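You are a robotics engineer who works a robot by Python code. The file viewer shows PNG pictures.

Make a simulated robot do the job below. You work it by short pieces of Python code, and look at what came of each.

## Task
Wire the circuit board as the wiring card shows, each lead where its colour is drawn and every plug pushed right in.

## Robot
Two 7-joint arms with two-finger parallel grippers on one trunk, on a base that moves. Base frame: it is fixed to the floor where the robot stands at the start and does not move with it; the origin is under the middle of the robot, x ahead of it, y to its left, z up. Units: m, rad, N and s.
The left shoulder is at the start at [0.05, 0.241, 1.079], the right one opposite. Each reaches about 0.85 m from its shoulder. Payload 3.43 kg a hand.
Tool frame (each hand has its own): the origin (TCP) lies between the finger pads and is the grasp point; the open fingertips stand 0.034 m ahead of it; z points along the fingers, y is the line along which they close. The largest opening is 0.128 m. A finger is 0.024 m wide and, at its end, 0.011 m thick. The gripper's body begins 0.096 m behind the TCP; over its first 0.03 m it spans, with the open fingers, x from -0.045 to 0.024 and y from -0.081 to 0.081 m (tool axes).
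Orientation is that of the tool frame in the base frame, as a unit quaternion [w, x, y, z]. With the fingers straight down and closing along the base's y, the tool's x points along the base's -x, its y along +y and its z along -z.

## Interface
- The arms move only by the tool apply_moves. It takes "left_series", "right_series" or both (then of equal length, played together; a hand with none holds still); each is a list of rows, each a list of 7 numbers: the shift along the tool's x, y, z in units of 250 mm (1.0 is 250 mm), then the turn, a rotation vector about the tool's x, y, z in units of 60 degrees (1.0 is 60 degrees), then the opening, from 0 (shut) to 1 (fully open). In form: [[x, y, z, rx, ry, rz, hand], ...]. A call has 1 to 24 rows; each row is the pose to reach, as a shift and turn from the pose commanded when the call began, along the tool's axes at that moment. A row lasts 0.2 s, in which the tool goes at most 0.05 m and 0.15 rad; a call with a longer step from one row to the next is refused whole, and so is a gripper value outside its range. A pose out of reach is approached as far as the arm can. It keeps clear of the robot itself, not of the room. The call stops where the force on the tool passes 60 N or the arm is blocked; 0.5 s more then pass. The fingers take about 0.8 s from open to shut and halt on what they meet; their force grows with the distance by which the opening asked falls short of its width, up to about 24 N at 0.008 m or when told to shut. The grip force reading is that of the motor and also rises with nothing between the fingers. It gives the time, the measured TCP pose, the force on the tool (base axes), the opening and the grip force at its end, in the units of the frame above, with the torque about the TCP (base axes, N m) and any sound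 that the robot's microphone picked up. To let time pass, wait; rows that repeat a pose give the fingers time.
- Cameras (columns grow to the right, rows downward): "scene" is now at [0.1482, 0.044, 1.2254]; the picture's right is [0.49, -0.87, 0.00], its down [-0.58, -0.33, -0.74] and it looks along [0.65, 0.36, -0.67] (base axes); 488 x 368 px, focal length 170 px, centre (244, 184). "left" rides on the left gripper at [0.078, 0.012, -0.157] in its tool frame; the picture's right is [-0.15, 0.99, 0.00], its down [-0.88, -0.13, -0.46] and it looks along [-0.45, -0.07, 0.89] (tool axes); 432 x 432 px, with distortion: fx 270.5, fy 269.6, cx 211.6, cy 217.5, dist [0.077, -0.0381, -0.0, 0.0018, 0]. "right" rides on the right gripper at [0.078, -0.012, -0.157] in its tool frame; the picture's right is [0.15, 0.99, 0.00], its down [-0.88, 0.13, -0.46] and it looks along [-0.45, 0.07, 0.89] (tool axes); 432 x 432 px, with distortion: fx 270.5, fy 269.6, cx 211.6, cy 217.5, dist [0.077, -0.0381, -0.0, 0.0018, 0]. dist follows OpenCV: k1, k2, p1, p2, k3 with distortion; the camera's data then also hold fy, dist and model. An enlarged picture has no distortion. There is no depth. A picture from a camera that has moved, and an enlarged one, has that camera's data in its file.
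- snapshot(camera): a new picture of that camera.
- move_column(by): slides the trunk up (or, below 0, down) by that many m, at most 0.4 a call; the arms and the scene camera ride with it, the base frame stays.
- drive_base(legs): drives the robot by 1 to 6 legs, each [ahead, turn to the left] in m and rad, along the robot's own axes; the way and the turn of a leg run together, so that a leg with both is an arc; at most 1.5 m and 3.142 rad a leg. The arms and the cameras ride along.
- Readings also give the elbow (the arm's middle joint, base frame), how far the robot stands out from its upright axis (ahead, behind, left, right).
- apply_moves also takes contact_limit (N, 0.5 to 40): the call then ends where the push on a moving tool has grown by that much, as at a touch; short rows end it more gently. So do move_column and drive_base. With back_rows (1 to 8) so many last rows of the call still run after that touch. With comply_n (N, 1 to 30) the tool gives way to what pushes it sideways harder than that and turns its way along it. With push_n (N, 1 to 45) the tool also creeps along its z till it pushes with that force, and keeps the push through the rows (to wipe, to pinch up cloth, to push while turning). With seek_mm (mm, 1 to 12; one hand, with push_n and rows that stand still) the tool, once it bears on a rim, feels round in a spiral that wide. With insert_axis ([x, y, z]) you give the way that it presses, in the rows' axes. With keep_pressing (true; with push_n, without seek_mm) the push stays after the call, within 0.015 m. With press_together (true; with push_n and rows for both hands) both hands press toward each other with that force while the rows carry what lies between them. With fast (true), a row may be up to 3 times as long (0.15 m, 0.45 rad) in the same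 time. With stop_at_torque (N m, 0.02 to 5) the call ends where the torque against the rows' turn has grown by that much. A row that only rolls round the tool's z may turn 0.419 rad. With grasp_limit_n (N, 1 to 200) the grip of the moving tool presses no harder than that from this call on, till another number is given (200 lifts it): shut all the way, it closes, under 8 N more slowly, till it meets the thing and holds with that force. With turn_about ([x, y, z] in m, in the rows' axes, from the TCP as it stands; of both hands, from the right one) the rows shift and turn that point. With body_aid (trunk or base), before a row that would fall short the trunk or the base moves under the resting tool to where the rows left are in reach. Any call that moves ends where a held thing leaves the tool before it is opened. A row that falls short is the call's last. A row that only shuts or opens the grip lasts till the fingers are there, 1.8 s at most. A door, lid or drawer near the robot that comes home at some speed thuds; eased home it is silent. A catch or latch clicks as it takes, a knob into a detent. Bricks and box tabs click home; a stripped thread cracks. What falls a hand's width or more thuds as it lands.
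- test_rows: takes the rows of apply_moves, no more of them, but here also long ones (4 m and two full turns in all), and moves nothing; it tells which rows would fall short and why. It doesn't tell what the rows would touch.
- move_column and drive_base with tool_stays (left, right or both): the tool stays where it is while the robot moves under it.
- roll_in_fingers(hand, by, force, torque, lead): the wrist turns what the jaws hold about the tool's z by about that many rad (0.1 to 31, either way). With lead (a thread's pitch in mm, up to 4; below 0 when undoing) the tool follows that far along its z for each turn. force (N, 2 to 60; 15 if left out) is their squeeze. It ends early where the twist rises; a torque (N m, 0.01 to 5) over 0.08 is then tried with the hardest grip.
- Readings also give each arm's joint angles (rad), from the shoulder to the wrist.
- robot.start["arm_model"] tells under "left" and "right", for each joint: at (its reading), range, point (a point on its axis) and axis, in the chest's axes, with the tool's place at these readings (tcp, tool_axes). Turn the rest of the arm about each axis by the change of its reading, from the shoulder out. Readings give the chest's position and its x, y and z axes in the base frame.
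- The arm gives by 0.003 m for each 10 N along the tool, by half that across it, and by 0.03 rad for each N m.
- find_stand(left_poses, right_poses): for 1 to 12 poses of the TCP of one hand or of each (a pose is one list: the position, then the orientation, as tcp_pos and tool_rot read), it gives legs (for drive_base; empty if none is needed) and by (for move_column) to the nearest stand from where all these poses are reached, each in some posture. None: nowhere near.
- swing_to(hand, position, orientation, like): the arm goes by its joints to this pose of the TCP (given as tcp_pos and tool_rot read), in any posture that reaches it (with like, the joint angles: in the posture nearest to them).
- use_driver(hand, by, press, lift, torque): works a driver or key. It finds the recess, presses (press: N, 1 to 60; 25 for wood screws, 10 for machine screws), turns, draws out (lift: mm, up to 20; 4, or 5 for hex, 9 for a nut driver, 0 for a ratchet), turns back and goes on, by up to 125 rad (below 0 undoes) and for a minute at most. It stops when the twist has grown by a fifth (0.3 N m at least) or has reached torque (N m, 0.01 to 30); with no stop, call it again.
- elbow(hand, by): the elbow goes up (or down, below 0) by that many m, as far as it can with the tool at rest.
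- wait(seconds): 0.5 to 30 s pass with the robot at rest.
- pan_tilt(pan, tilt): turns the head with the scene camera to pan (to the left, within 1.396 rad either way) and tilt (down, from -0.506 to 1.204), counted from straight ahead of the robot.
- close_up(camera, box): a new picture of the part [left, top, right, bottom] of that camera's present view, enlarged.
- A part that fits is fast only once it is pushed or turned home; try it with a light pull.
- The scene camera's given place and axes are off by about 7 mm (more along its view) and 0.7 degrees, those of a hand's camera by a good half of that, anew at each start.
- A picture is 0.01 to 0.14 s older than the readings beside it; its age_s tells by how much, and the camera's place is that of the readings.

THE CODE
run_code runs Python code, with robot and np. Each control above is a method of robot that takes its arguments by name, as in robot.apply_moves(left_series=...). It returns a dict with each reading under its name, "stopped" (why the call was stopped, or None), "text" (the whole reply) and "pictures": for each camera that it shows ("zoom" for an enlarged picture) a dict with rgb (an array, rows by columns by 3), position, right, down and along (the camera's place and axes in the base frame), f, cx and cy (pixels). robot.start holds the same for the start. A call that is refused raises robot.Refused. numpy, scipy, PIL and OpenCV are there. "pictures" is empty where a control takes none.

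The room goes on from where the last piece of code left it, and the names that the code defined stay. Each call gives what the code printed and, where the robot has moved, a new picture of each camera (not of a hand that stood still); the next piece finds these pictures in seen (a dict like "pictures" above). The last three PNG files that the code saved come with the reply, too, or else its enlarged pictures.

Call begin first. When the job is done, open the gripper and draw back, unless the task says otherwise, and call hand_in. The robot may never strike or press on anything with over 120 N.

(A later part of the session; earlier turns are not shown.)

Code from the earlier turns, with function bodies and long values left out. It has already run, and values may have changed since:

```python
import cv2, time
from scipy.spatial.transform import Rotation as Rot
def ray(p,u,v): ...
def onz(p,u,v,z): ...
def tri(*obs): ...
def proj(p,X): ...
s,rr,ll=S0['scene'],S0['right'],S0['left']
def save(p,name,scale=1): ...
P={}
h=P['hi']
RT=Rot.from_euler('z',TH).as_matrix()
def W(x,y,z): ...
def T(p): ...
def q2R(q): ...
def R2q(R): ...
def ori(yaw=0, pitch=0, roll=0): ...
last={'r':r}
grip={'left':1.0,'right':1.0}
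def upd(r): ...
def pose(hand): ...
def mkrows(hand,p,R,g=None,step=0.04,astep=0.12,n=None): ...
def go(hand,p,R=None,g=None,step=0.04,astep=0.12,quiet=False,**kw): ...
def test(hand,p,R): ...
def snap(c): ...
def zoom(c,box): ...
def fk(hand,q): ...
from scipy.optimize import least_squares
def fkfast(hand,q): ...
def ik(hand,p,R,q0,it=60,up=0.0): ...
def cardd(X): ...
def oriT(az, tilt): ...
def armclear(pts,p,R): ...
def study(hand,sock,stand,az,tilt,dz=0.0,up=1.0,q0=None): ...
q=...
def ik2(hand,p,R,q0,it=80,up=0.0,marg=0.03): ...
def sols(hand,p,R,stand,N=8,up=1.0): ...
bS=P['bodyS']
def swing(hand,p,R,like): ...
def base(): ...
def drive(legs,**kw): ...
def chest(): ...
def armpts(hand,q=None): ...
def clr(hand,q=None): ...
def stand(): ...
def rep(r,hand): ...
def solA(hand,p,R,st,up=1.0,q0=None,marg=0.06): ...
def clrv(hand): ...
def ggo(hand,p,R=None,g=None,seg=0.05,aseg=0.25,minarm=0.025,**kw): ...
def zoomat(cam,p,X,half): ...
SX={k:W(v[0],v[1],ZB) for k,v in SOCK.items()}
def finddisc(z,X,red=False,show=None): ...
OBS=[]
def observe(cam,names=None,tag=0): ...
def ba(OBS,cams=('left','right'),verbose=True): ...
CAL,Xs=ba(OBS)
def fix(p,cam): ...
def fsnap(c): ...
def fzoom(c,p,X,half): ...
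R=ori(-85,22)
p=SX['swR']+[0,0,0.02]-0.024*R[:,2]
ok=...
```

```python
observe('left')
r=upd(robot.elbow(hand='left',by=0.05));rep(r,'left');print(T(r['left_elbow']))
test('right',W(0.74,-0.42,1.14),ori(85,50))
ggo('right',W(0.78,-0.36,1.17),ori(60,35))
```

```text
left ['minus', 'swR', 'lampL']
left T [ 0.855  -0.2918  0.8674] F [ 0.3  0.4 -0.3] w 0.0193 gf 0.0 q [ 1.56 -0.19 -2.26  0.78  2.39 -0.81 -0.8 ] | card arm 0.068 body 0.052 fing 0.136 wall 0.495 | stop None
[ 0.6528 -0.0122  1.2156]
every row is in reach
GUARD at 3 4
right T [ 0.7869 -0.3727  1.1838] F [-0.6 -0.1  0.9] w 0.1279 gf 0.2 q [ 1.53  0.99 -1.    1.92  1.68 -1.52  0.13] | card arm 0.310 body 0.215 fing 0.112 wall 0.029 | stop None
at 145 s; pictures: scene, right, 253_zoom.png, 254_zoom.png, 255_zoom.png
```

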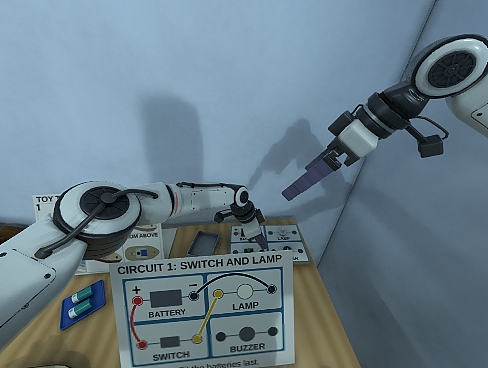

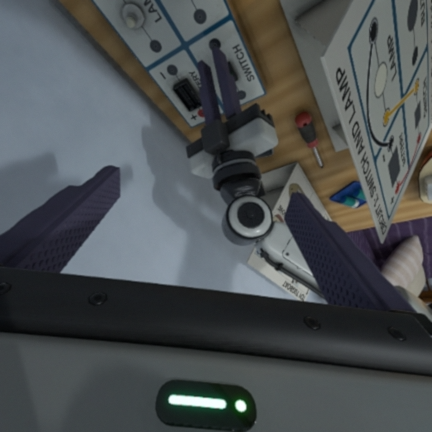

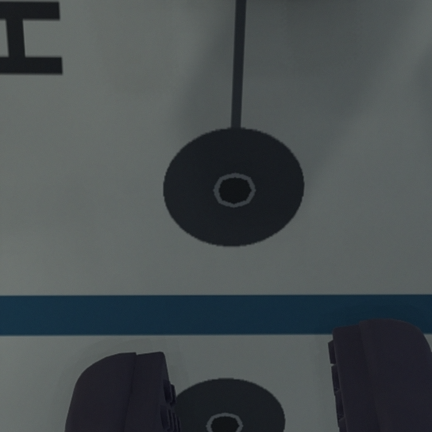

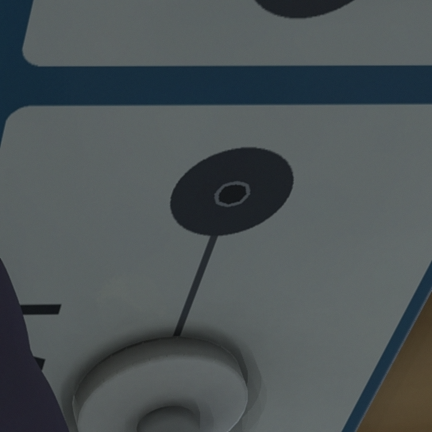

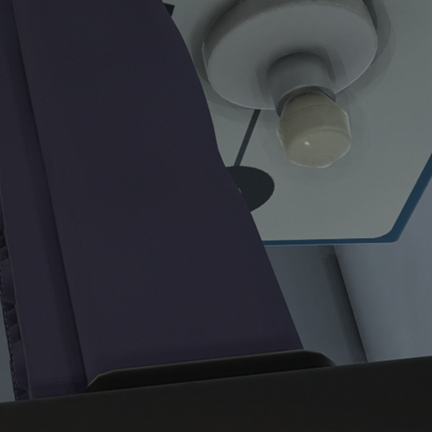

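```python
pr=fix(seen['right'],'right');P['cardR']=pr
z1=fzoom('right',pr,W(0.70,-0.33,1.04),40);z2=fzoom('right',pr,W(0.695,0.087,1.04),40)
save(np.hstack([z1['rgb'],z2['rgb']]),'a.png',1.5);P['cz1']=z1;P['cz2']=z2
r=upd(robot.elbow(hand='right',by=0.12));rep(r,'right');print(T(r['right_elbow']))
b1f=fix(P['b1'],'left');b2f=fix(P['b2'],'left');ovf=fix(P['ov'],'left')
print('TR',[ (T(a),e) for a,e in [tri((b1f,117/2.5,462/2.5),(b2f,100/2.5,427/2.5),(pr,320,60))]])
print('TL',[ (T(a),e) for a,e in [tri((b1f,803/2.5,99/2.5),(ovf,303,180),(pr,384,243))]])
print('wall',T(onz(fix(rr,'right'),78,78,0)),T(onz(fix(rr,'right'),150,185,0)),T(onz(fix(bS,'left'),328/2.5,125/2.5,0)),T(onz(fix(bS,'left'),155/2.5,330/2.5,0)))
```

```text
right T [ 0.7864 -0.3706  1.1845] F [-1.1  0.6  0.4] w 0.1279 gf 0.0 q [ 2.36  1.01 -2.04  1.92  2.03 -1.08 -0.  ] | card arm 0.318 body 0.215 fing 0.113 wall 0.025 | stop None
[ 0.4847 -0.6754  1.3508]
TR [(array([ 0.7018, -0.3333,  1.0276]), [0.0009, 0.0011, 0.0006])]
TL [(array([0.7104, 0.0865, 1.0286]), [0.0025, 0.0018, 0.0041])]
wall [-0.0447 -0.6978  0.    ] [ 0.4588 -0.769   0.    ] [-0.0796 -0.7323  0.    ] [ 0.4828 -0.7324  0.    ]
at 147 s; pictures: scene, a.png
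```

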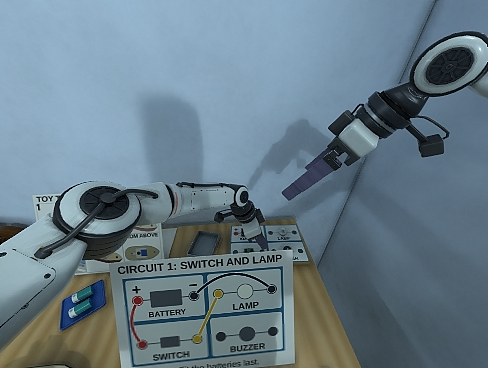

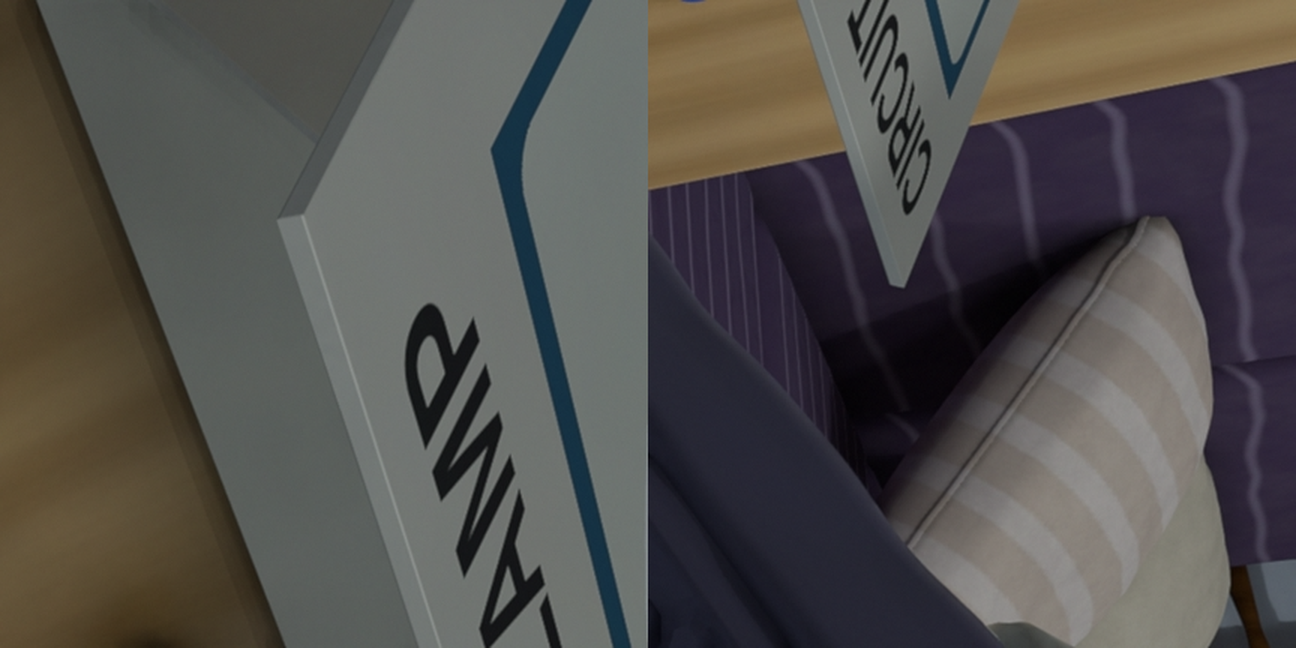

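```python
sc=seen['scene']
def cardd(X):
    X=np.atleast_2d(X);o=np.array([0.56,0,0.765]);d=np.array([0.148,0,0.265]);L=np.linalg.norm(d);d=d/L
    s_=np.clip((X-o)@d,0,L);C=o+s_[:,None]*d;C[:,1]=np.clip(X[:,1],-0.335,0.088)
    return np.linalg.norm(X-C,axis=1)
ggo('right',W(0.86,-0.33,1.22),ori(30,30),aseg=0.6,seg=0.2)
A=[];bb=[]
for p_,u,v in[(sc,437,1),(sc,323,253),(h,1015/3,1/3),(h,880/3,570/3),(q,372/3,385/3),(q,463/3,603/3),(b2f,290/2.5,650/2.5),(b2f,270/2.5,740/2.5)]:
    o,d=ray(p_,u,v);o=T(o);d=T(d);n=np.array([-d[1],d[0]]);n/=np.linalg.norm(n);A.append(n);bb.append(n@o[:2])
x=np.linalg.lstsq(np.array(A),np.array(bb),rcond=None)[0];print('corner',x,np.array(A)@x-bb)
```

```text
right T [ 0.8589 -0.3312  1.2207] F [-1.  -0.2 -0.8] w 0.1279 gf 0.1 q [ 2.36  0.67 -2.06  1.63  2.   -1.09  0.33] | card arm 0.351 body 0.261 fing 0.194 wall 0.100 | stop None
Traceback (most recent call last):
  File "code39", line 10, in <module>
    o,d=ray(p_,u,v);o=T(o);d=T(d);n=np.array([-d[1],d[0]]);n/=np.linalg.norm(n);A.append(n);bb.append(n@o[:2])
        ~~~^^^^^^^^
  File "code2", line 11, in ray
    x=(u-p['cx'])/p['f'];y=(v-p['cy'])/p.get('fy',p['f'])
         ~^^^^^^
IndexError: only integers, slices (`:`), ellipsis (`...`), numpy.newaxis (`None`) and integer or boolean arrays are valid indices
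at 148 s; pictures: scene, right
```

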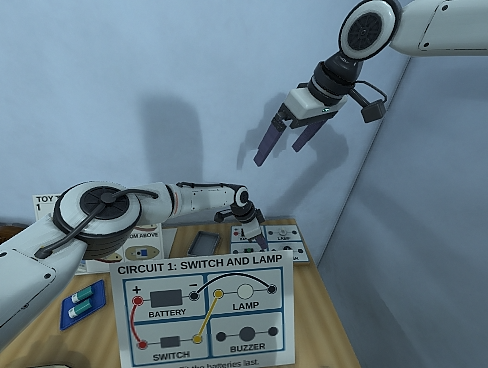

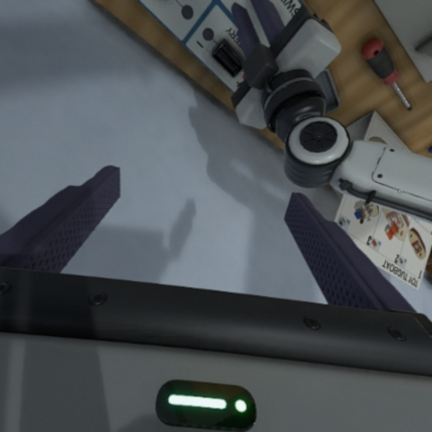

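```python
A=[];bb=[];qq_=P[(-0.4,0.6)]
for p_,u,v in[(sc,437,1),(sc,323,253),(P['hi'],1015/3,1/3),(P['hi'],880/3,570/3),(qq_,372/3,385/3),(qq_,463/3,603/3),(b2f,290/2.5,650/2.5),(b2f,270/2.5,740/2.5)]:
    o,d=ray(p_,u,v);o=T(o);d=T(d);n=np.array([-d[1],d[0]]);n/=np.linalg.norm(n);A.append(n);bb.append(n@o[:2])
x=np.linalg.lstsq(np.array(A),np.array(bb),rcond=None)[0];print('corner',x,np.array(A)@x-bb)
for st in[stand(),(0.32,-0.18,0,1.227),(0.32,-0.18,-8,1.227),(0.32,-0.18,-8,1.19)]:
    print(np.round(st,3))
    for hand,sg,sn,azs in(('left',-1,'minus',(30,45,60)),('left',-1,'plus',(30,45,60)),('right',1,'swL',(70,85,100)),('right',1,'lampL',(30,45,60)),('right',1,'lampR',(15,30,45))):
        s_=''
        for tilt in(25,32):
            for az in azs:
                R=oriT(sg*az,tilt);p=T(SX[sn])+[0,0,0.02]-0.024*R[:,2]
                o=solA(hand,p,R,st)
                s_+=' t%d az%d '%(tilt,az)+('%.3f(e%.1f y%.2f)'%(o[0][0],o[1][3],o[2][3][1]) if o else '--')
        print('  ',hand,sn,s_)
```

```text
corner [ 1.0557 -0.7569] [ 0.0009 -0.0054 -0.0027  0.0093 -0.0061  0.0034  0.0035 -0.003 ]
[ 0.301 -0.181  0.109  1.232]
   left minus  t25 az30 -- t25 az45 -- t25 az60 -- t32 az30 0.021(e0.6 y-0.06) t32 az45 0.028(e0.5 y-0.05) t32 az60 --
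   left plus  t25 az30 0.058(e0.8 y0.00) t25 az45 0.061(e0.7 y0.01) t25 az60 0.052(e0.5 y0.01) t32 az30 0.044(e1.0 y0.02) t32 az45 0.052(e0.9 y0.03) t32 az60 0.052(e0.7 y0.04)
   right swL  t25 az70 0.052(e1.2 y-0.45) t25 az85 0.066(e1.1 y-0.44) t25 az100 0.071(e0.8 y-0.43) t32 az70 0.041(e1.3 y-0.47) t32 az85 0.061(e1.1 y-0.47) t32 az100 0.067(e0.8 y-0.45)
   right lampL  t25 az30 0.099(e1.2 y-0.52) t25 az45 0.119(e1.1 y-0.52) t25 az60 0.134(e0.9 y-0.52) t32 az30 0.090(e1.3 y-0.54) t32 az45 0.120(e1.2 y-0.54) t32 az60 0.143(e1.0 y-0.54)
   right lampR  t25 az15 0.142(e1.3 y-0.57) t25 az30 0.167(e1.2 y-0.58) t25 az45 0.188(e1.0 y-0.58) t32 az15 0.134(e1.4 y-0.59) t32 az30 0.168(e1.3 y-0.60) t32 az45 0.197(e1.1 y-0.60)
[ 0.32  -0.18   0.     1.227]
   left minus  t25 az30 0.033(e0.5 y-0.06) t25 az45 0.040(e0.4 y-0.06) t25 az60 -- t32 az30 0.034(e0.8 y-0.05) t32 az45 0.044(e0.7 y-0.04) t32 az60 0.044(e0.6 y-0.03)
   left plus  t25 az30 0.068(e1.0 y0.01) t25 az45 0.073(e0.9 y0.02) t25 az60 0.075(e0.7 y0.02) t32 az30 0.051(e1.1 y0.03) t32 az45 0.061(e1.0 y0.04) t32 az60 0.067(e0.9 y0.05)
   right swL  t25 az70 0.056(e1.3 y-0.45) t25 az85 0.072(e1.2 y-0.45) t25 az100 0.082(e1.0 y-0.44) t32 az70 0.045(e1.4 y-0.48) t32 az85 0.067(e1.2 y-0.48) t32 az100 0.079(e1.0 y-0.46)
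   right lampL  t25 az30 0.101(e1.3 y-0.53) t25 az45 0.123(e1.2 y-0.53) t25 az60 0.141(e1.1 y-0.53) t32 az30 0.092(e1.4 y-0.55) t32 az45 0.123(e1.3 y-0.55) t32 az60 0.148(e1.1 y-0.55)
   right lampR  t25 az15 0.143(e1.4 y-0.59) t25 az30 0.169(e1.3 y-0.59) t25 az45 0.192(e1.2 y-0.59) t32 az15 0.134(e1.5 y-0.60) t32 az30 0.169(e1.4 y-0.61) t32 az45 0.200(e1.2 y-0.61)
[ 0.32  -0.18  -8.     1.227]
   left minus  t25 az30 0.066(e0.9 y-0.06) t25 az45 0.074(e0.9 y-0.05) t25 az60 0.079(e0.7 y-0.04) t32 az30 0.049(e1.0 y-0.05) t32 az45 0.063(e1.0 y-0.03) t32 az60 0.074(e0.9 y-0.02)
   left plus  t25 az30 0.082(e1.2 y0.02) t25 az45 0.090(e1.1 y0.04) t25 az60 0.097(e1.0 y0.04) t32 az30 0.061(e1.3 y0.04) t32 az45 0.074(e1.3 y0.06) t32 az60 0.086(e1.1 y0.06)
   right swL  t25 az70 0.049(e1.1 y-0.44) t25 az85 0.059(e1.0 y-0.43) t25 az100 0.060(e0.7 y-0.42) t32 az70 0.037(e1.2 y-0.47) t32 az85 0.055(e1.0 y-0.46) t32 az100 0.054(e0.6 y-0.43)
   right lampL  t25 az30 0.095(e1.1 y-0.51) t25 az45 0.114(e1.0 y-0.51) t25 az60 0.127(e0.8 y-0.51) t32 az30 0.088(e1.2 y-0.53) t32 az45 0.117(e1.1 y-0.54) t32 az60 0.137(e0.8 y-0.53)
   right lampR  t25 az15 0.141(e1.2 y-0.56) t25 az30 0.165(e1.1 y-0.57) t25 az45 0.184(e1.0 y-0.57) t32 az15 0.134(e1.3 y-0.58) t32 az30 0.167(e1.2 y-0.59) t32 az45 0.195(e1.0 y-0.59)
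[ 0.32 -0.18 -8.    1.19]
   left minus  t25 az30 0.065(e1.0 y-0.06) t25 az45 0.073(e0.9 y-0.04) t25 az60 0.078(e0.9 y-0.04) t32 az30 0.049(e1.1 y-0.04) t32 az45 0.062(e1.1 y-0.02) t32 az60 0.073(e1.0 y-0.01)
   left plus  t25 az30 0.080(e1.3 y0.03) t25 az45 0.088(e1.2 y0.04) t25 az60 0.094(e1.1 y0.05) t32 az30 0.060(e1.4 y0.04) t32 az45 0.071(e1.3 y0.06) t32 az60 0.083(e1.2 y0.07)
   right swL  t25 az70 0.047(e1.2 y-0.44) t25 az85 0.057(e1.0 y-0.44) t25 az100 0.059(e0.8 y-0.43) t32 az70 0.036(e1.3 y-0.47) t32 az85 0.054(e1.1 y-0.47) t32 az100 0.057(e0.8 y-0.45)
   right lampL  t25 az30 0.095(e1.2 y-0.51) t25 az45 0.114(e1.1 y-0.52) t25 az60 0.128(e0.9 y-0.51) t32 az30 0.088(e1.3 y-0.53) t32 az45 0.117(e1.2 y-0.54) t32 az60 0.138(e0.9 y-0.54)
   right lampR  t25 az15 0.141(e1.3 y-0.57) t25 az30 0.165(e1.2 y-0.58) t25 az45 0.184(e1.0 y-0.57) t32 az15 0.134(e1.4 y-0.59) t32 az30 0.167(e1.3 y-0.60) t32 az45 0.195(e1.1 y-0.60)
at 148 s; pictures: none, as the robot has not moved
```

```python
p0=T(pose('left')[0])
ggo('left',W(0.86,-0.25,0.98),ori(-80,22),seg=0.04)
ggo('left',W(0.86,-0.12,1.2),ori(-60,22))
ggo('left',W(0.74,0.08,1.22),ori(-50,20))
drive([[-0.12,0]])
print(stand(),clr('left'),clr('right'))
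```

```text
left T [ 0.8598 -0.2497  0.9795] F [ 0.2 -0.2  0.2] w 0.0193 gf 0.1 q [ 1.8   0.03 -2.11  1.1   2.26 -0.89 -0.59] | card arm 0.161 body 0.049 fing 0.077 wall 0.538 | stop None
left T [ 0.8596 -0.1205  1.1998] F [-0.6  0.1 -1.3] w 0.0193 gf 0.1 q [ 2.25  0.36 -2.08  1.3   2.35 -1.18 -0.3 ] | card arm 0.321 body 0.250 fing 0.160 wall 0.656 | stop None
left T [0.7389 0.0797 1.2192] F [-0.9 -0.8 -0.5] w 0.0193 gf 0.1 q [ 2.53  1.05 -2.08  1.84  2.13 -1.44 -0.14] | card arm 0.351 body 0.272 fing 0.155 wall 0.841 | stop None
base (np.float64(0.1802), np.float64(-0.1812), np.float64(0.16), 1.2317) None []
(np.float64(0.1827543653007638), np.float64(-0.18141646001263223), np.float64(0.11251701585739063), np.float64(1.2317)) card arm 0.388 body 0.293 fing 0.161 wall 0.841 card arm 0.354 body 0.262 fing 0.155 wall 0.100
at 163 s; pictures: scene, right, left
```

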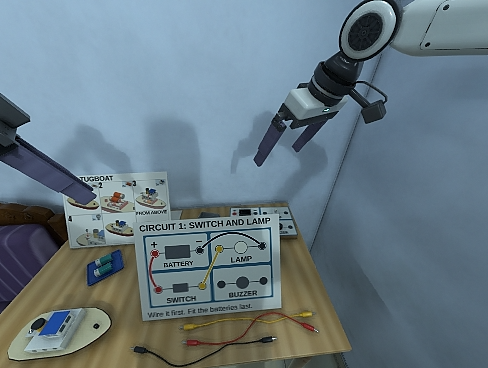

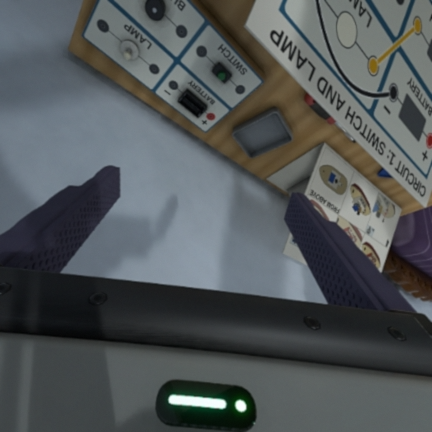

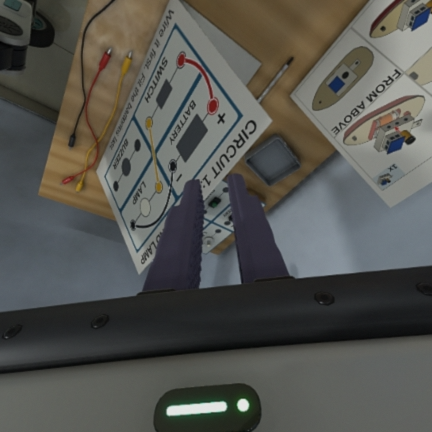

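```python
observe('right')
print('check',[(o['n'],(proj(fix(snap('right'),'right'),SX[o['n']])).round(1)) for o in OBS[-1:]])
CAL,Xs=ba(OBS);SX.update(Xs)
ggo('left',W(0.52,0.04,1.1),ori(-60,5),g=0.5)
ggo('left',W(0.50,-0.0,0.98),ori(-85,0))
pa=fsnap('left');za=fzoom('left',pa,W(0.51,-0.055,0.772),50);save(za,'a.png',2)
ggo('left',W(0.49,-0.07,0.90),ori(-90,0))
pb=fsnap('left');zb=fzoom('left',pb,W(0.51,-0.055,0.772),60);save(zb,'b.png',2)
```

```text
right ['plus', 'minus', 'swL', 'swR', 'lampL', 'lampR']
check [('lampR', array([102.8,  25.8]))]
rms mm 0.45820122168685834 max 1.4424216802641694
left [-0.0029  0.0027 -0.0028 -0.0061 -0.0008 -0.0007] [0.0007 0.0009 0.0008 0.0013 0.0013 0.0016]
right [ 0.0059 -0.0001 -0.0066 -0.0065 -0.0019 -0.0058] [0.0007 0.0007 0.0009 0.0012 0.0014 0.0016]
lampL [ 0.9414 -0.3541  0.7912] [0.0003 0.0003 0.0008]
lampR [ 0.9331 -0.4581  0.7913] [0.0005 0.0004 0.0012]
minus [ 0.9451 -0.3079  0.7912] [0.0003 0.0003 0.0008]
plus [ 0.9533 -0.2038  0.7915] [0.0003 0.0004 0.0009]
swL [ 0.8631 -0.1967  0.7912] [0.0003 0.0003 0.0008]
swR [ 0.8548 -0.3008  0.7908] [0.0003 0.0003 0.0008]
left T [0.5195 0.0406 1.0991] F [-1.1 -0.1  0.4] w 0.064 gf 0.0 q [ 2.45  1.01 -2.17  2.26  2.01 -1.36  0.04] | card arm 0.314 body 0.189 fing 0.119 wall 0.758 | stop None
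left T [0.4997 0.0003 0.9799] F [ 0.4 -0.6  0.3] w 0.064 gf 0.1 q [ 2.08  0.79 -2.19  2.34  1.67 -1.16 -0.07] | card arm 0.228 body 0.113 fing 0.073 wall 0.701 | stop None
left T [ 0.492  -0.0704  0.902 ] F [-0.1 -0.  -0.8] w 0.064 gf 0.1 q [ 1.83  0.46 -2.2   2.22  1.46 -1.03  0.14] | card arm 0.189 body 0.084 fing 0.043 wall 0.627 | stop None
at 172 s; pictures: scene, left, a.png, b.png
```

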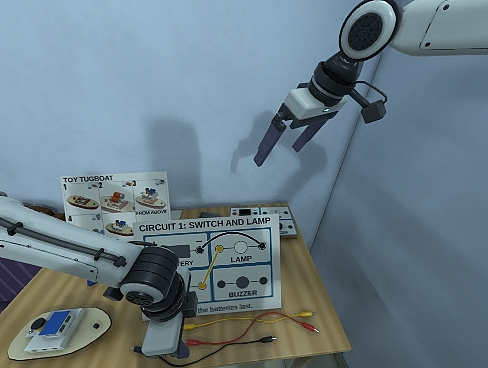

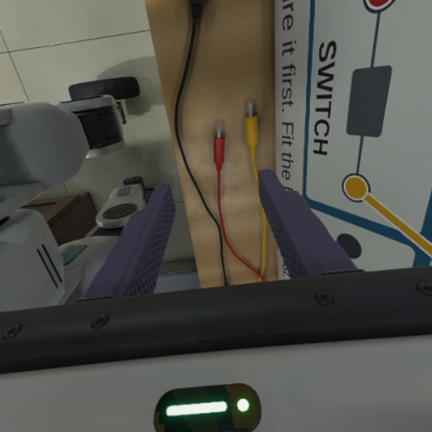

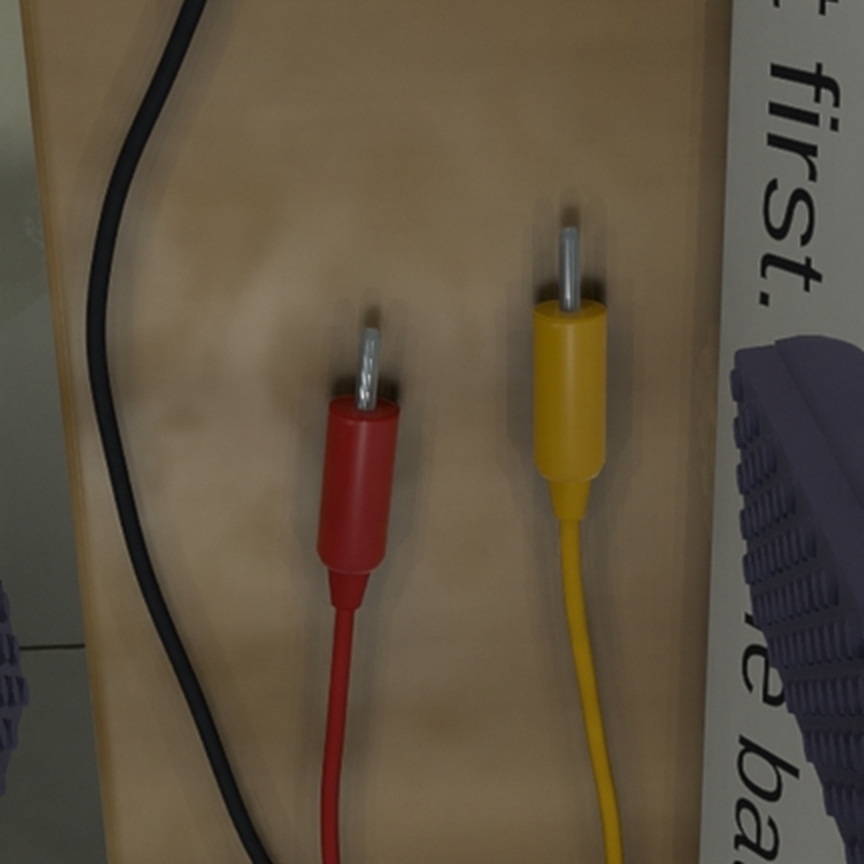

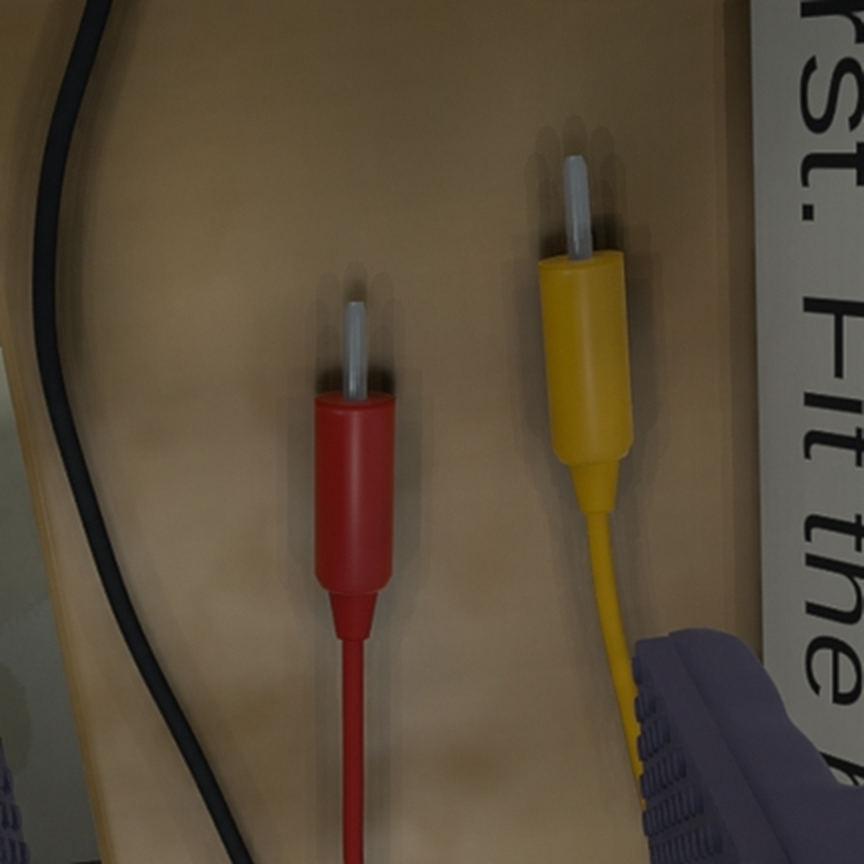

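```python
pts={}
for n,a,b in[('rtip',(371,328),(356,302)),('rface',(365,408),(355,400)),('rback',(350,570),(353,591)),('rtail',(345,607),(353,638)),('ytip',(570,228),(574,156)),('yface',(570,310),(580,259)),('yback',(570,479),(593,462)),('ytail',(570,519),(597,511))]:
    X,e=tri((za,a[0]/2,a[1]/2),(zb,b[0]/2,b[1]/2));pts[n]=X;print(n,T(X),e)
for c in 'ry':
    print([round(np.linalg.norm(pts[c+'tip']-pts[c+k])*1000,1) for k in('face','back','tail')])
zz=pts['rface'][2]
print('dia',np.linalg.norm(onz(zb,315/2,480/2,zz)-onz(zb,394/2,480/2,zz)),'pin',np.linalg.norm(onz(zb,344/2,350/2,zz)-onz(zb,367/2,350/2,zz)),'cable',np.linalg.norm(onz(zb,342/2,750/2,zz)-onz(zb,364/2,750/2,zz)))
for z_ in(0.770,0.774,0.778): print(z_,[T(onz(zb,u/2,v/2,z_))[:2] for u,v in[(356,302),(355,400),(353,591),(353,638)]])
```

```text
rtip [ 0.5008 -0.0348  0.7796] [0.0001, 0.0001]
rface [ 0.499  -0.0478  0.7803] [0.0, 0.0]
rback [ 0.4951 -0.0732  0.7864] [0.0, 0.0]
rtail [ 0.4939 -0.0811  0.7835] [0.0001, 0.0001]
ytip [ 0.5324 -0.0206  0.7799] [0.0, 0.0]
yface [ 0.5322 -0.0338  0.7795] [0.0001, 0.0001]
yback [ 0.5314 -0.0606  0.7835] [0.0002, 0.0002]
ytail [ 0.5313 -0.0677  0.7832] [0.0001, 0.0001]
[np.float64(13.1), np.float64(39.5), np.float64(47.0)]
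[np.float64(13.2), np.float64(40.2), np.float64(47.3)]
dia 0.011362051601692286 pin 0.0032116649657281523 cable 0.0033741781201719113
0.77 [array([ 0.501 , -0.0361]), array([ 0.499 , -0.0497]), array([ 0.4948, -0.0779]), array([ 0.4938, -0.0852])]
0.774 [array([ 0.501 , -0.0356]), array([ 0.499 , -0.0489]), array([ 0.4949, -0.0767]), array([ 0.4939, -0.084 ])]
0.778 [array([ 0.501, -0.035]), array([ 0.499 , -0.0482]), array([ 0.4949, -0.0756]), array([ 0.494 , -0.0827])]
at 172 s; pictures: none, as the robot has not moved
```

```python
def hold(hand,g,n=4,**kw):
    grip[hand]=g
    r=upd(robot.apply_moves(**{hand+'_series':[[0,0,0,0,0,0,float(g)]]*n},**kw));rep(r,hand);return r
Rg=ori(-98.3,0)
ggo('left',W(0.497,-0.062,0.835),Rg,g=0.21)
go('left',W(0.497,-0.062,0.825),Rg)
pb=fsnap('left');zb=fzoom('left',pb,W(0.497,-0.062,0.778),50);save(zb,'b.png',2)
print(proj(zb,W(0.497,-0.062,0.778))*2)
```

```text
left T [ 0.4971 -0.0617  0.8338] F [-0.1 -0.1 -0.5] w 0.0269 gf 0.0 q [ 1.64  0.47 -2.24  2.12  1.26 -1.    0.  ] | card arm 0.154 body 0.046 fing 0.006 wall 0.638 | stop None
left T [ 0.4963 -0.0615  0.8247] F [-0.1  0.6 -0.3] w 0.0269 gf 0.1 q [ 1.6   0.48 -2.22  2.11  1.24 -1.02 -0.01] | card arm 0.149 body 0.041 fing 0.002 wall 0.638 | stop None
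[431.5804 430.3159]
at 175 s; pictures: scene, left, b.png
```

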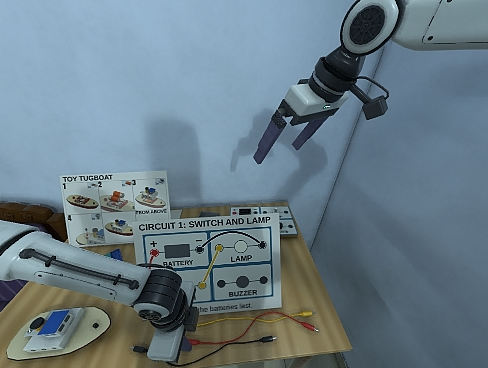

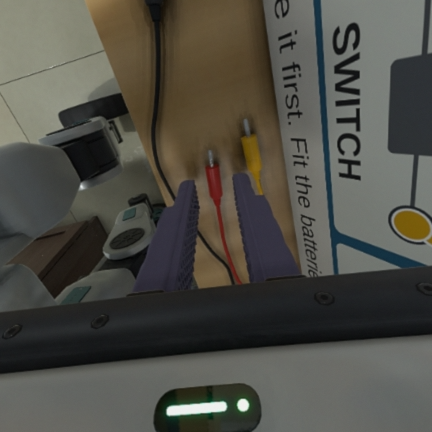

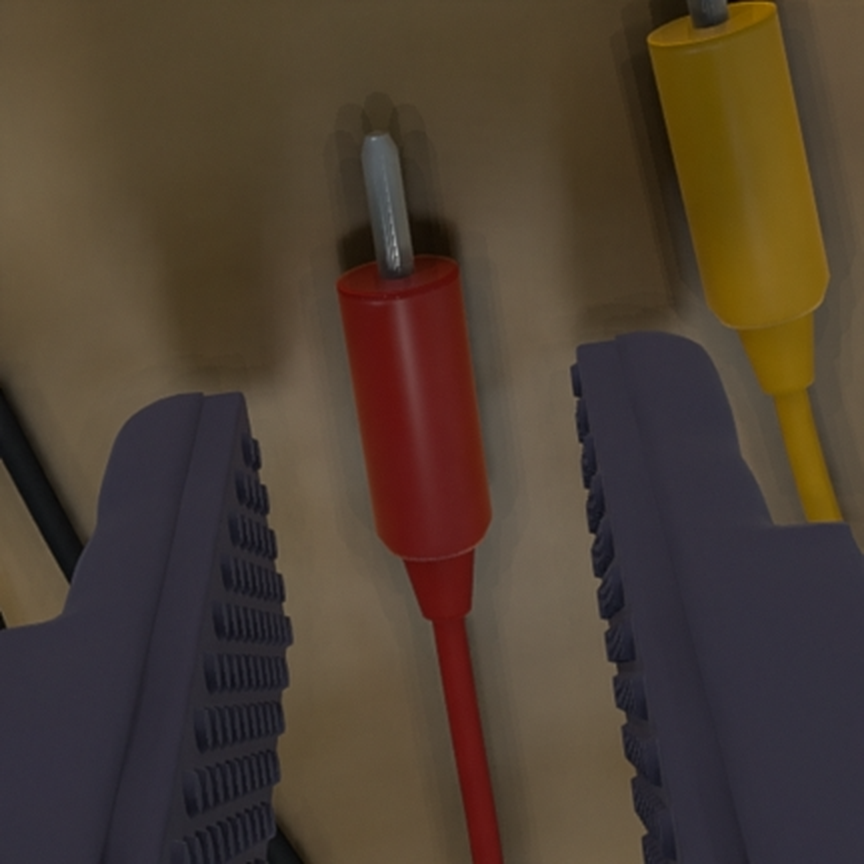

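```python
def clr(hand,q=None): return 'card arm %.3f body %.3f fing %.3f wall %.3f'%clrv(hand)
r=go('left',W(0.497,-0.062,0.800),Rg,step=0.004,contact_limit=3)
p0=pose('left')[0]
go('left',p0+[0,0,0.001],Rg)
r=hold('left',0.0,5)
pb=fsnap('left');zb=fzoom('left',pb,W(0.497,-0.062,0.778),50);save(zb,'b.png',2)
```

```text
left T [ 0.4961 -0.0625  0.8013] F [ 0.  -0.1 -0.4] w 0.0269 gf 0.0 q [ 1.49  0.5  -2.18  2.05  1.16 -1.04 -0.03] | card arm 0.137 body 0.029 fing 0.035 wall 0.638 | stop None
left T [ 0.4963 -0.0624  0.8013] F [-0.4 -0.   0.3] w 0.0269 gf 0.1 q [ 1.49  0.5  -2.18  2.05  1.16 -1.04 -0.03] | card arm 0.137 body 0.028 fing 0.035 wall 0.638 | stop None
left T [ 0.4963 -0.0624  0.8013] F [0.1 0.2 0.3] w 0.01 gf 24.0 q [ 1.49  0.5  -2.18  2.05  1.16 -1.04 -0.03] | card arm 0.137 body 0.028 fing 0.043 wall 0.638 | stop None
at 180 s; pictures: scene, left, b.png
```

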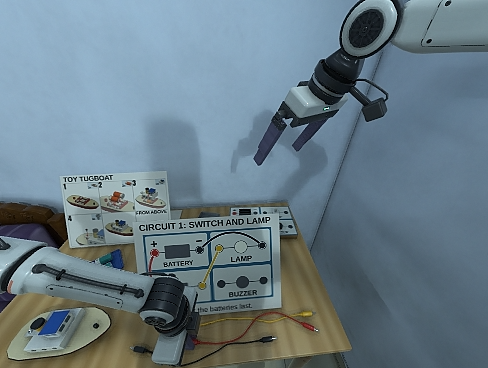

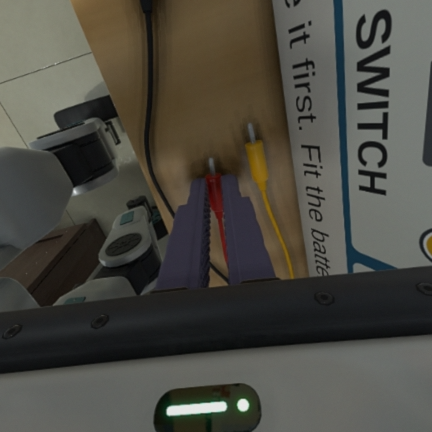

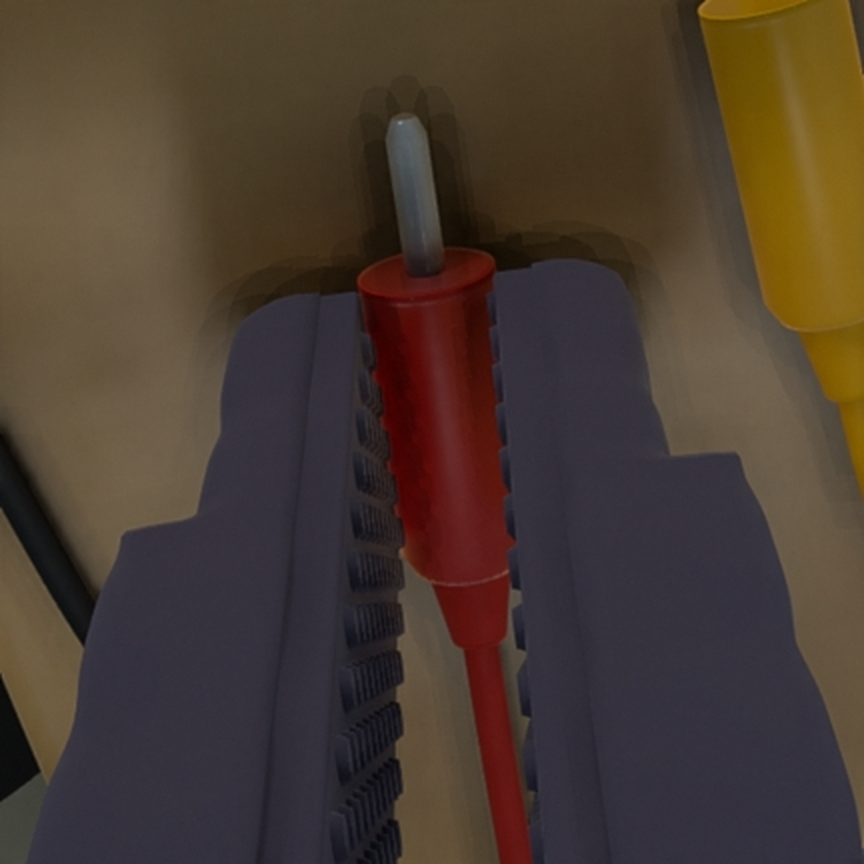

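```python
ggo('left',W(0.50,-0.07,0.86),Rg)
ggo('left',W(0.51,-0.14,0.98),ori(-95,0))
upd(robot.pan_tilt(pan=0.0,tilt=0.7))
sc=snap('scene');save(zoom('scene',[120,150,380,368]),'a.png',2)
```

```text
left T [ 0.5004 -0.0705  0.8604] F [-0.4 -0.9  0. ] w 0.01 gf 24.0 q [ 1.6   0.51 -2.1   2.14  1.3  -1.13 -0.04] | card arm 0.162 body 0.054 fing 0.064 wall 0.628 | stop None
left T [ 0.5099 -0.1387  0.9796] F [ 0.1  0.6 -0.7] w 0.01 gf 24.6 q [ 1.8   0.35 -1.85  2.08  1.68 -1.3   0.02] | card arm 0.220 body 0.104 fing 0.115 wall 0.559 | stop None
at 186 s; pictures: scene, left, a.png
```

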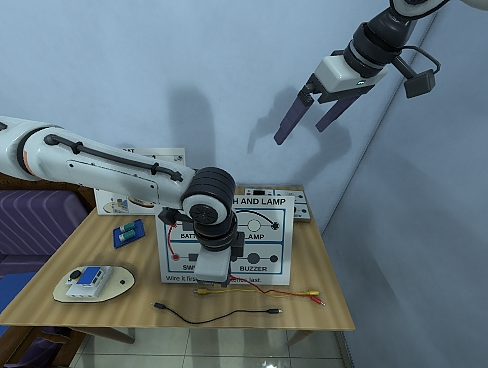

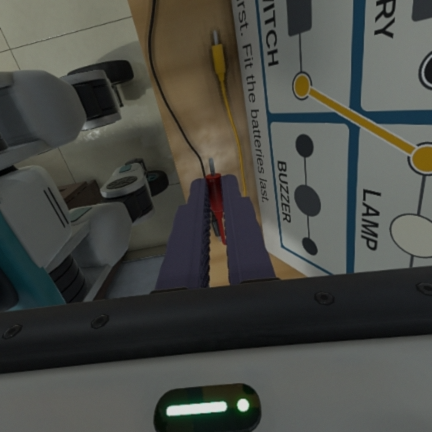

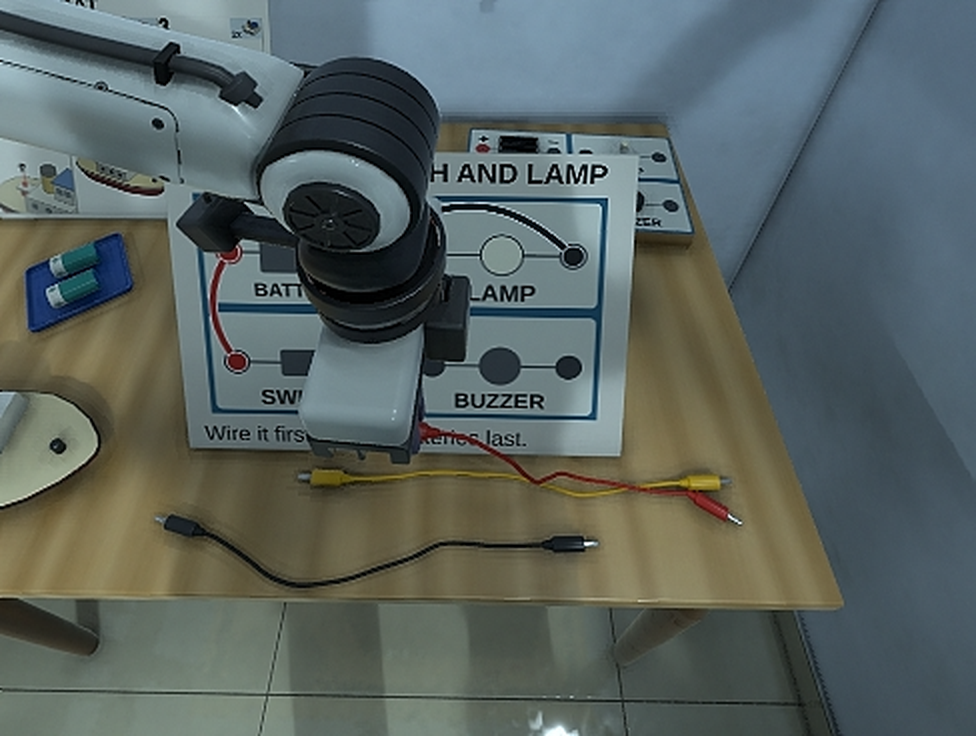

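```python
def lean(R,deg): return RT@Rot.from_euler('y',-deg,degrees=True).as_matrix()@RT.T@R
ggo('right',W(0.76,-0.38,1.2),ori(25,35))
test('left',W(0.56,-0.17,1.25),lean(ori(-95,0),20))
ggo('left',W(0.52,-0.20,1.12),lean(ori(-95,0),5))
ggo('left',W(0.55,-0.15,1.26),lean(ori(-95,0),15))
upd(robot.wait(seconds=3))
sc=snap('scene');save(zoom('scene',[120,100,380,368]),'a.png',2)
```

```text
right T [ 0.7614 -0.3793  1.2006] F [ 0.7 -0.1  0.3] w 0.1279 gf 0.2 q [ 2.34  0.77 -2.12  1.66  1.9  -0.99  0.36] | card arm 0.335 body 0.241 fing 0.140 wall 0.074 | stop None
every row is in reach
left T [ 0.5199 -0.1999  1.1204] F [ 0.9 -0.1  0.2] w 0.01 gf 24.3 q [ 2.03  0.2  -1.59  1.88  1.94 -1.51  0.01] | card arm 0.336 body 0.216 fing 0.174 wall 0.500 | stop None
left T [ 0.5514 -0.1502  1.2628] F [0.3 0.4 0. ] w 0.01 gf 24.3 q [ 2.25  0.33 -1.44  1.74  2.01 -1.74 -0.18] | card arm 0.403 body 0.360 fing 0.242 wall 0.550 | stop None
at 199 s; pictures: scene, right, left, a.png
```

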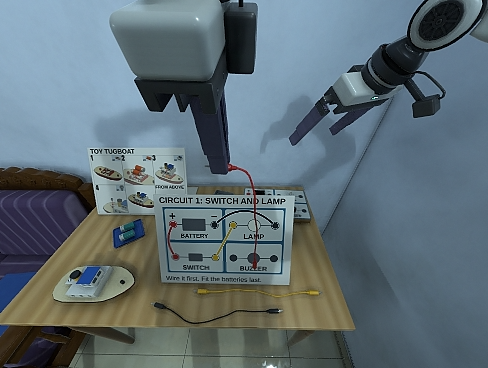

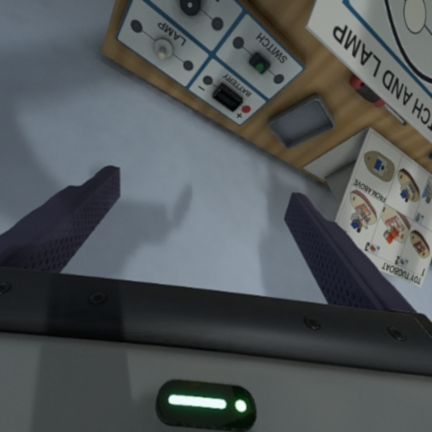

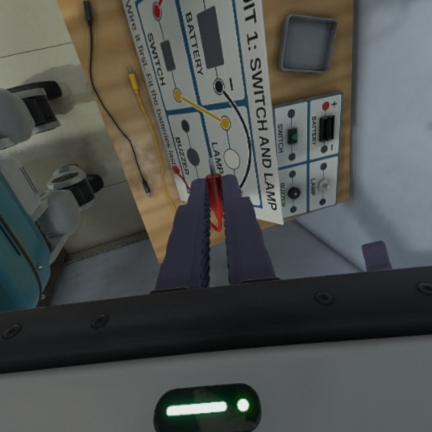

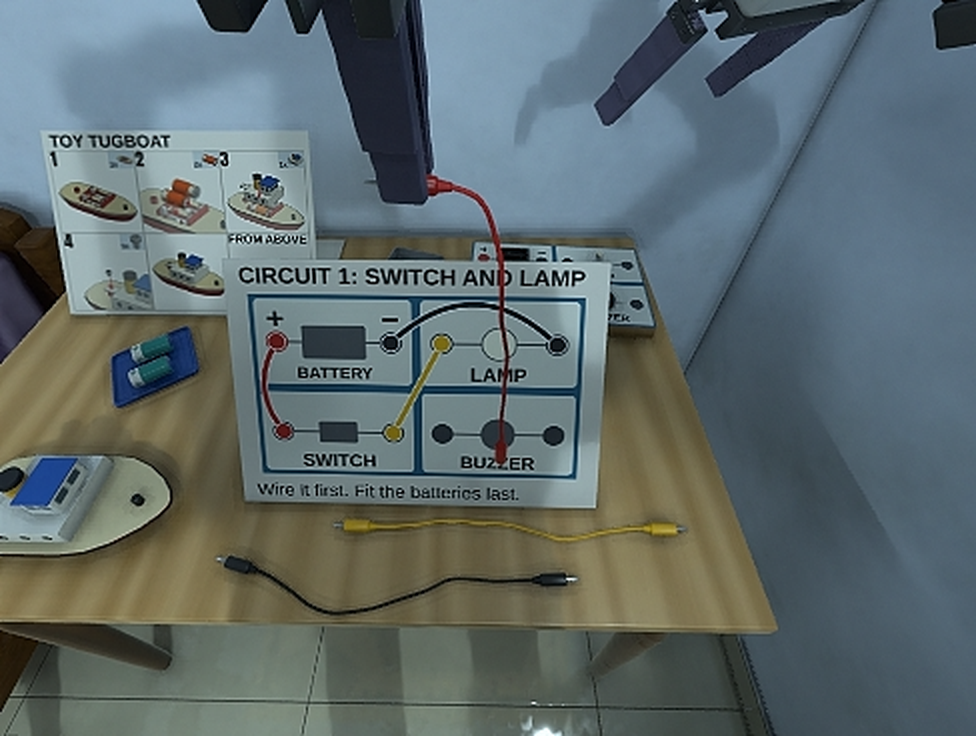

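```python
ggo('left',W(0.52,-0.05,1.29),lean(ori(-95,0),15))
ok=ggo('right',W(0.70,-0.26,1.16),ori(55,28),seg=0.03)
if ok: ok=ggo('right',W(0.56,-0.22,1.08),ori(70,25),seg=0.03)
if ok: ok=ggo('right',W(0.53,-0.20,1.01),ori(80,25),seg=0.03,g=0.4)
upd(robot.wait(seconds=3))
```

```text
left T [ 0.5214 -0.0505  1.2903] F [ 0.2 -0.5  0.1] w 0.01 gf 23.8 q [ 2.36  0.64 -1.44  1.91  2.14 -1.83 -0.28] | card arm 0.433 body 0.396 fing 0.283 wall 0.649 | stop None
right T [ 0.6988 -0.262   1.1592] F [-0.1  0.4 -0.1] w 0.1279 gf 0.0 q [ 2.2   0.62 -1.98  1.71  2.06 -1.01  0.  ] | card arm 0.297 body 0.207 fing 0.095 wall 0.112 | stop None
right T [ 0.5599 -0.2209  1.079 ] F [0.2 1.2 0.3] w 0.1279 gf 0.1 q [ 2.22  0.63 -2.04  2.17  1.9  -0.82  0.17] | card arm 0.270 body 0.145 fing 0.070 wall 0.109 | stop None
right T [ 0.5311 -0.2004  1.009 ] F [-0.5  0.2  1.1] w 0.0511 gf 0.1 q [ 2.08  0.54 -2.13  2.22  1.71 -0.67  0.15] | card arm 0.224 body 0.105 fing 0.095 wall 0.132 | stop None
at 218 s; pictures: scene, right, left
```

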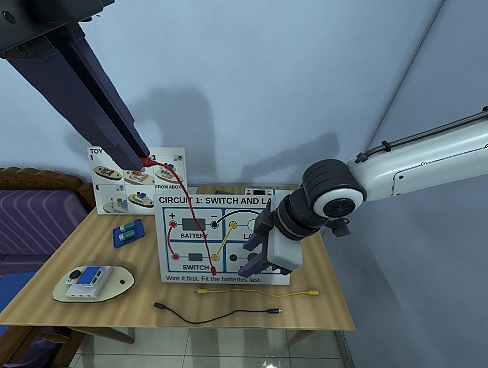

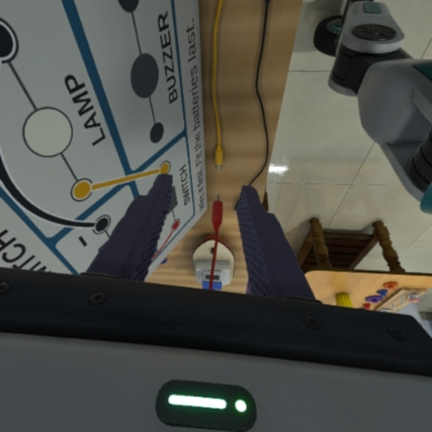

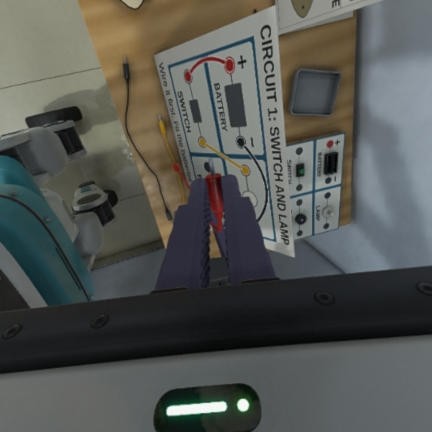

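```python
pr=fsnap('right');sc=snap('scene')
X,e=tri((pr,217,212),(sc,214,271));print(T(X),e)
z1=fzoom('right',pr,X,36);z3=zoomat('scene',sc,X,24)
ggo('right',W(0.53,-0.20,0.95),ori(80,35))
pr2=fsnap('right');z2=fzoom('right',pr2,X,36)
def sheet(zs,name,scale=1):
    H=max(z['rgb'].shape[0] for z in zs)
    save(np.hstack([np.pad(z['rgb'],((0,H-z['rgb'].shape[0]),(0,0),(0,0))) for z in zs]),name,scale)
sheet([z1,z2,z3],'a.png');print([z['rgb'].shape for z in(z1,z2,z3)])
```

```text
[ 0.5287 -0.1054  0.9321] [0.0023, 0.0023]
right T [ 0.5288 -0.2017  0.949 ] F [-0.6 -0.3  0.6] w 0.0511 gf 0.1 q [ 1.84  0.65 -2.2   2.25  1.24 -0.48  0.31] | card arm 0.181 body 0.072 fing 0.065 wall 0.102 | stop None
[(432, 432, 3), (432, 432, 3), (368, 488, 3)]
at 220 s; pictures: scene, right, a.png
```

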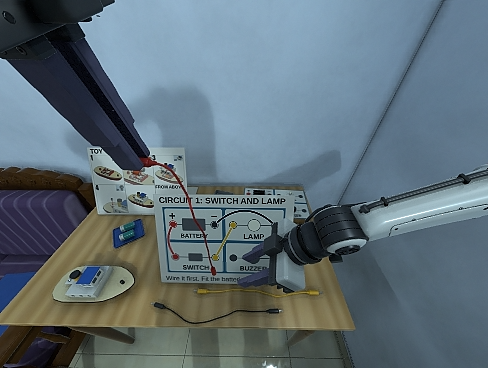

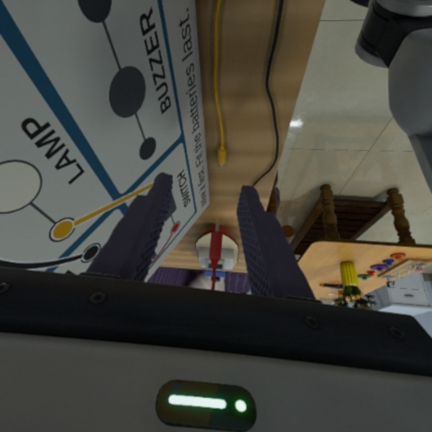

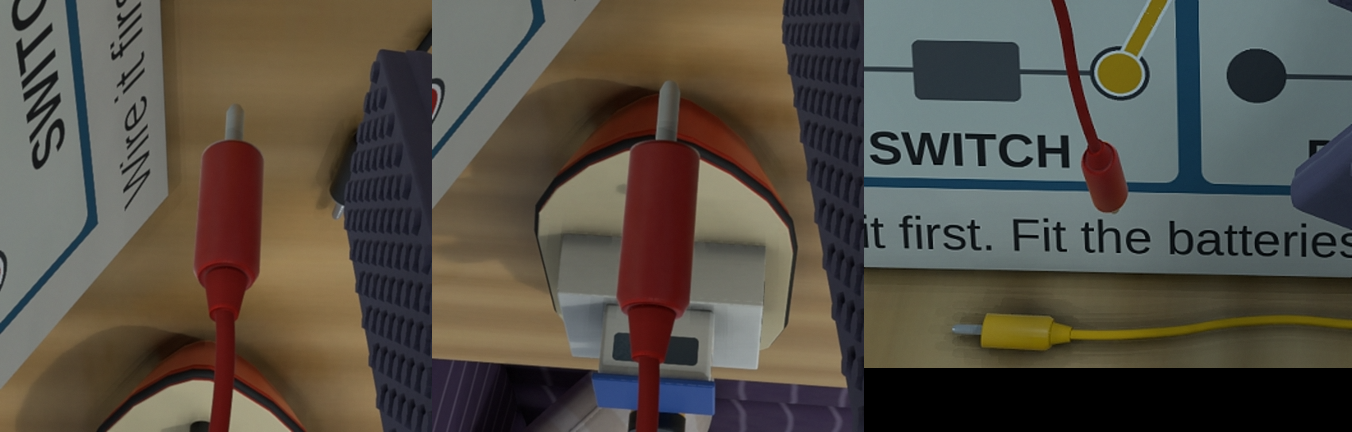

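```python
tip,e1=tri((z1,234,104.5),(z2,237,81));tail,e2=tri((z1,225,314),(z2,217,358))
print(T(tip),e1,T(tail),e2,np.linalg.norm(tip-tail));ax=(tip-tail)/np.linalg.norm(tip-tail);print(T(ax))
print('scene pred tail',proj(z3,tail),'tip',proj(z3,tip),'centre',proj(z3,tip-0.027*ax))
print('dia',0.5*(68/z2['f']*((tip-0.027*ax-z2['position'])@z2['along'])+63/z1['f']*((tip-0.027*ax-z1['position'])@z1['along'])))
# card dots seen by both hand cameras, for the head camera's calibration
pl=fsnap('left')
DOT={}
for n,a,b in[('ysw',(202,142),(165,167)),('ylamp',(245,171),(81,189)),('minus',(241,142),(102,222))]:
    X,e=tri((pl,*a),(pr,*b));DOT[n]=X;print(n,T(X),e,proj(sc,X))
```

```text
[ 0.5269 -0.1105  0.9085] [0.0003, 0.0003] [ 0.526  -0.1104  0.9581] [0.0003, 0.0003] 0.04960492199536854
[ 0.0165 -0.0019 -0.9999]
scene pred tail [251.0808 157.0008] tip [267.6945 219.1969] centre [258.9663 186.5213]
dia 0.011419514633561677
ysw [ 0.6038 -0.0923  0.8431] [0.0008, 0.0008] [216.4251 259.6119]
ylamp [ 0.6582 -0.1519  0.9441] [0.0002, 0.0002] [234.6198 226.4848]
minus [ 0.6603 -0.094   0.9413] [0.0008, 0.0008] [215.9433 226.4157]
at 220 s; pictures: none, as the robot has not moved
```

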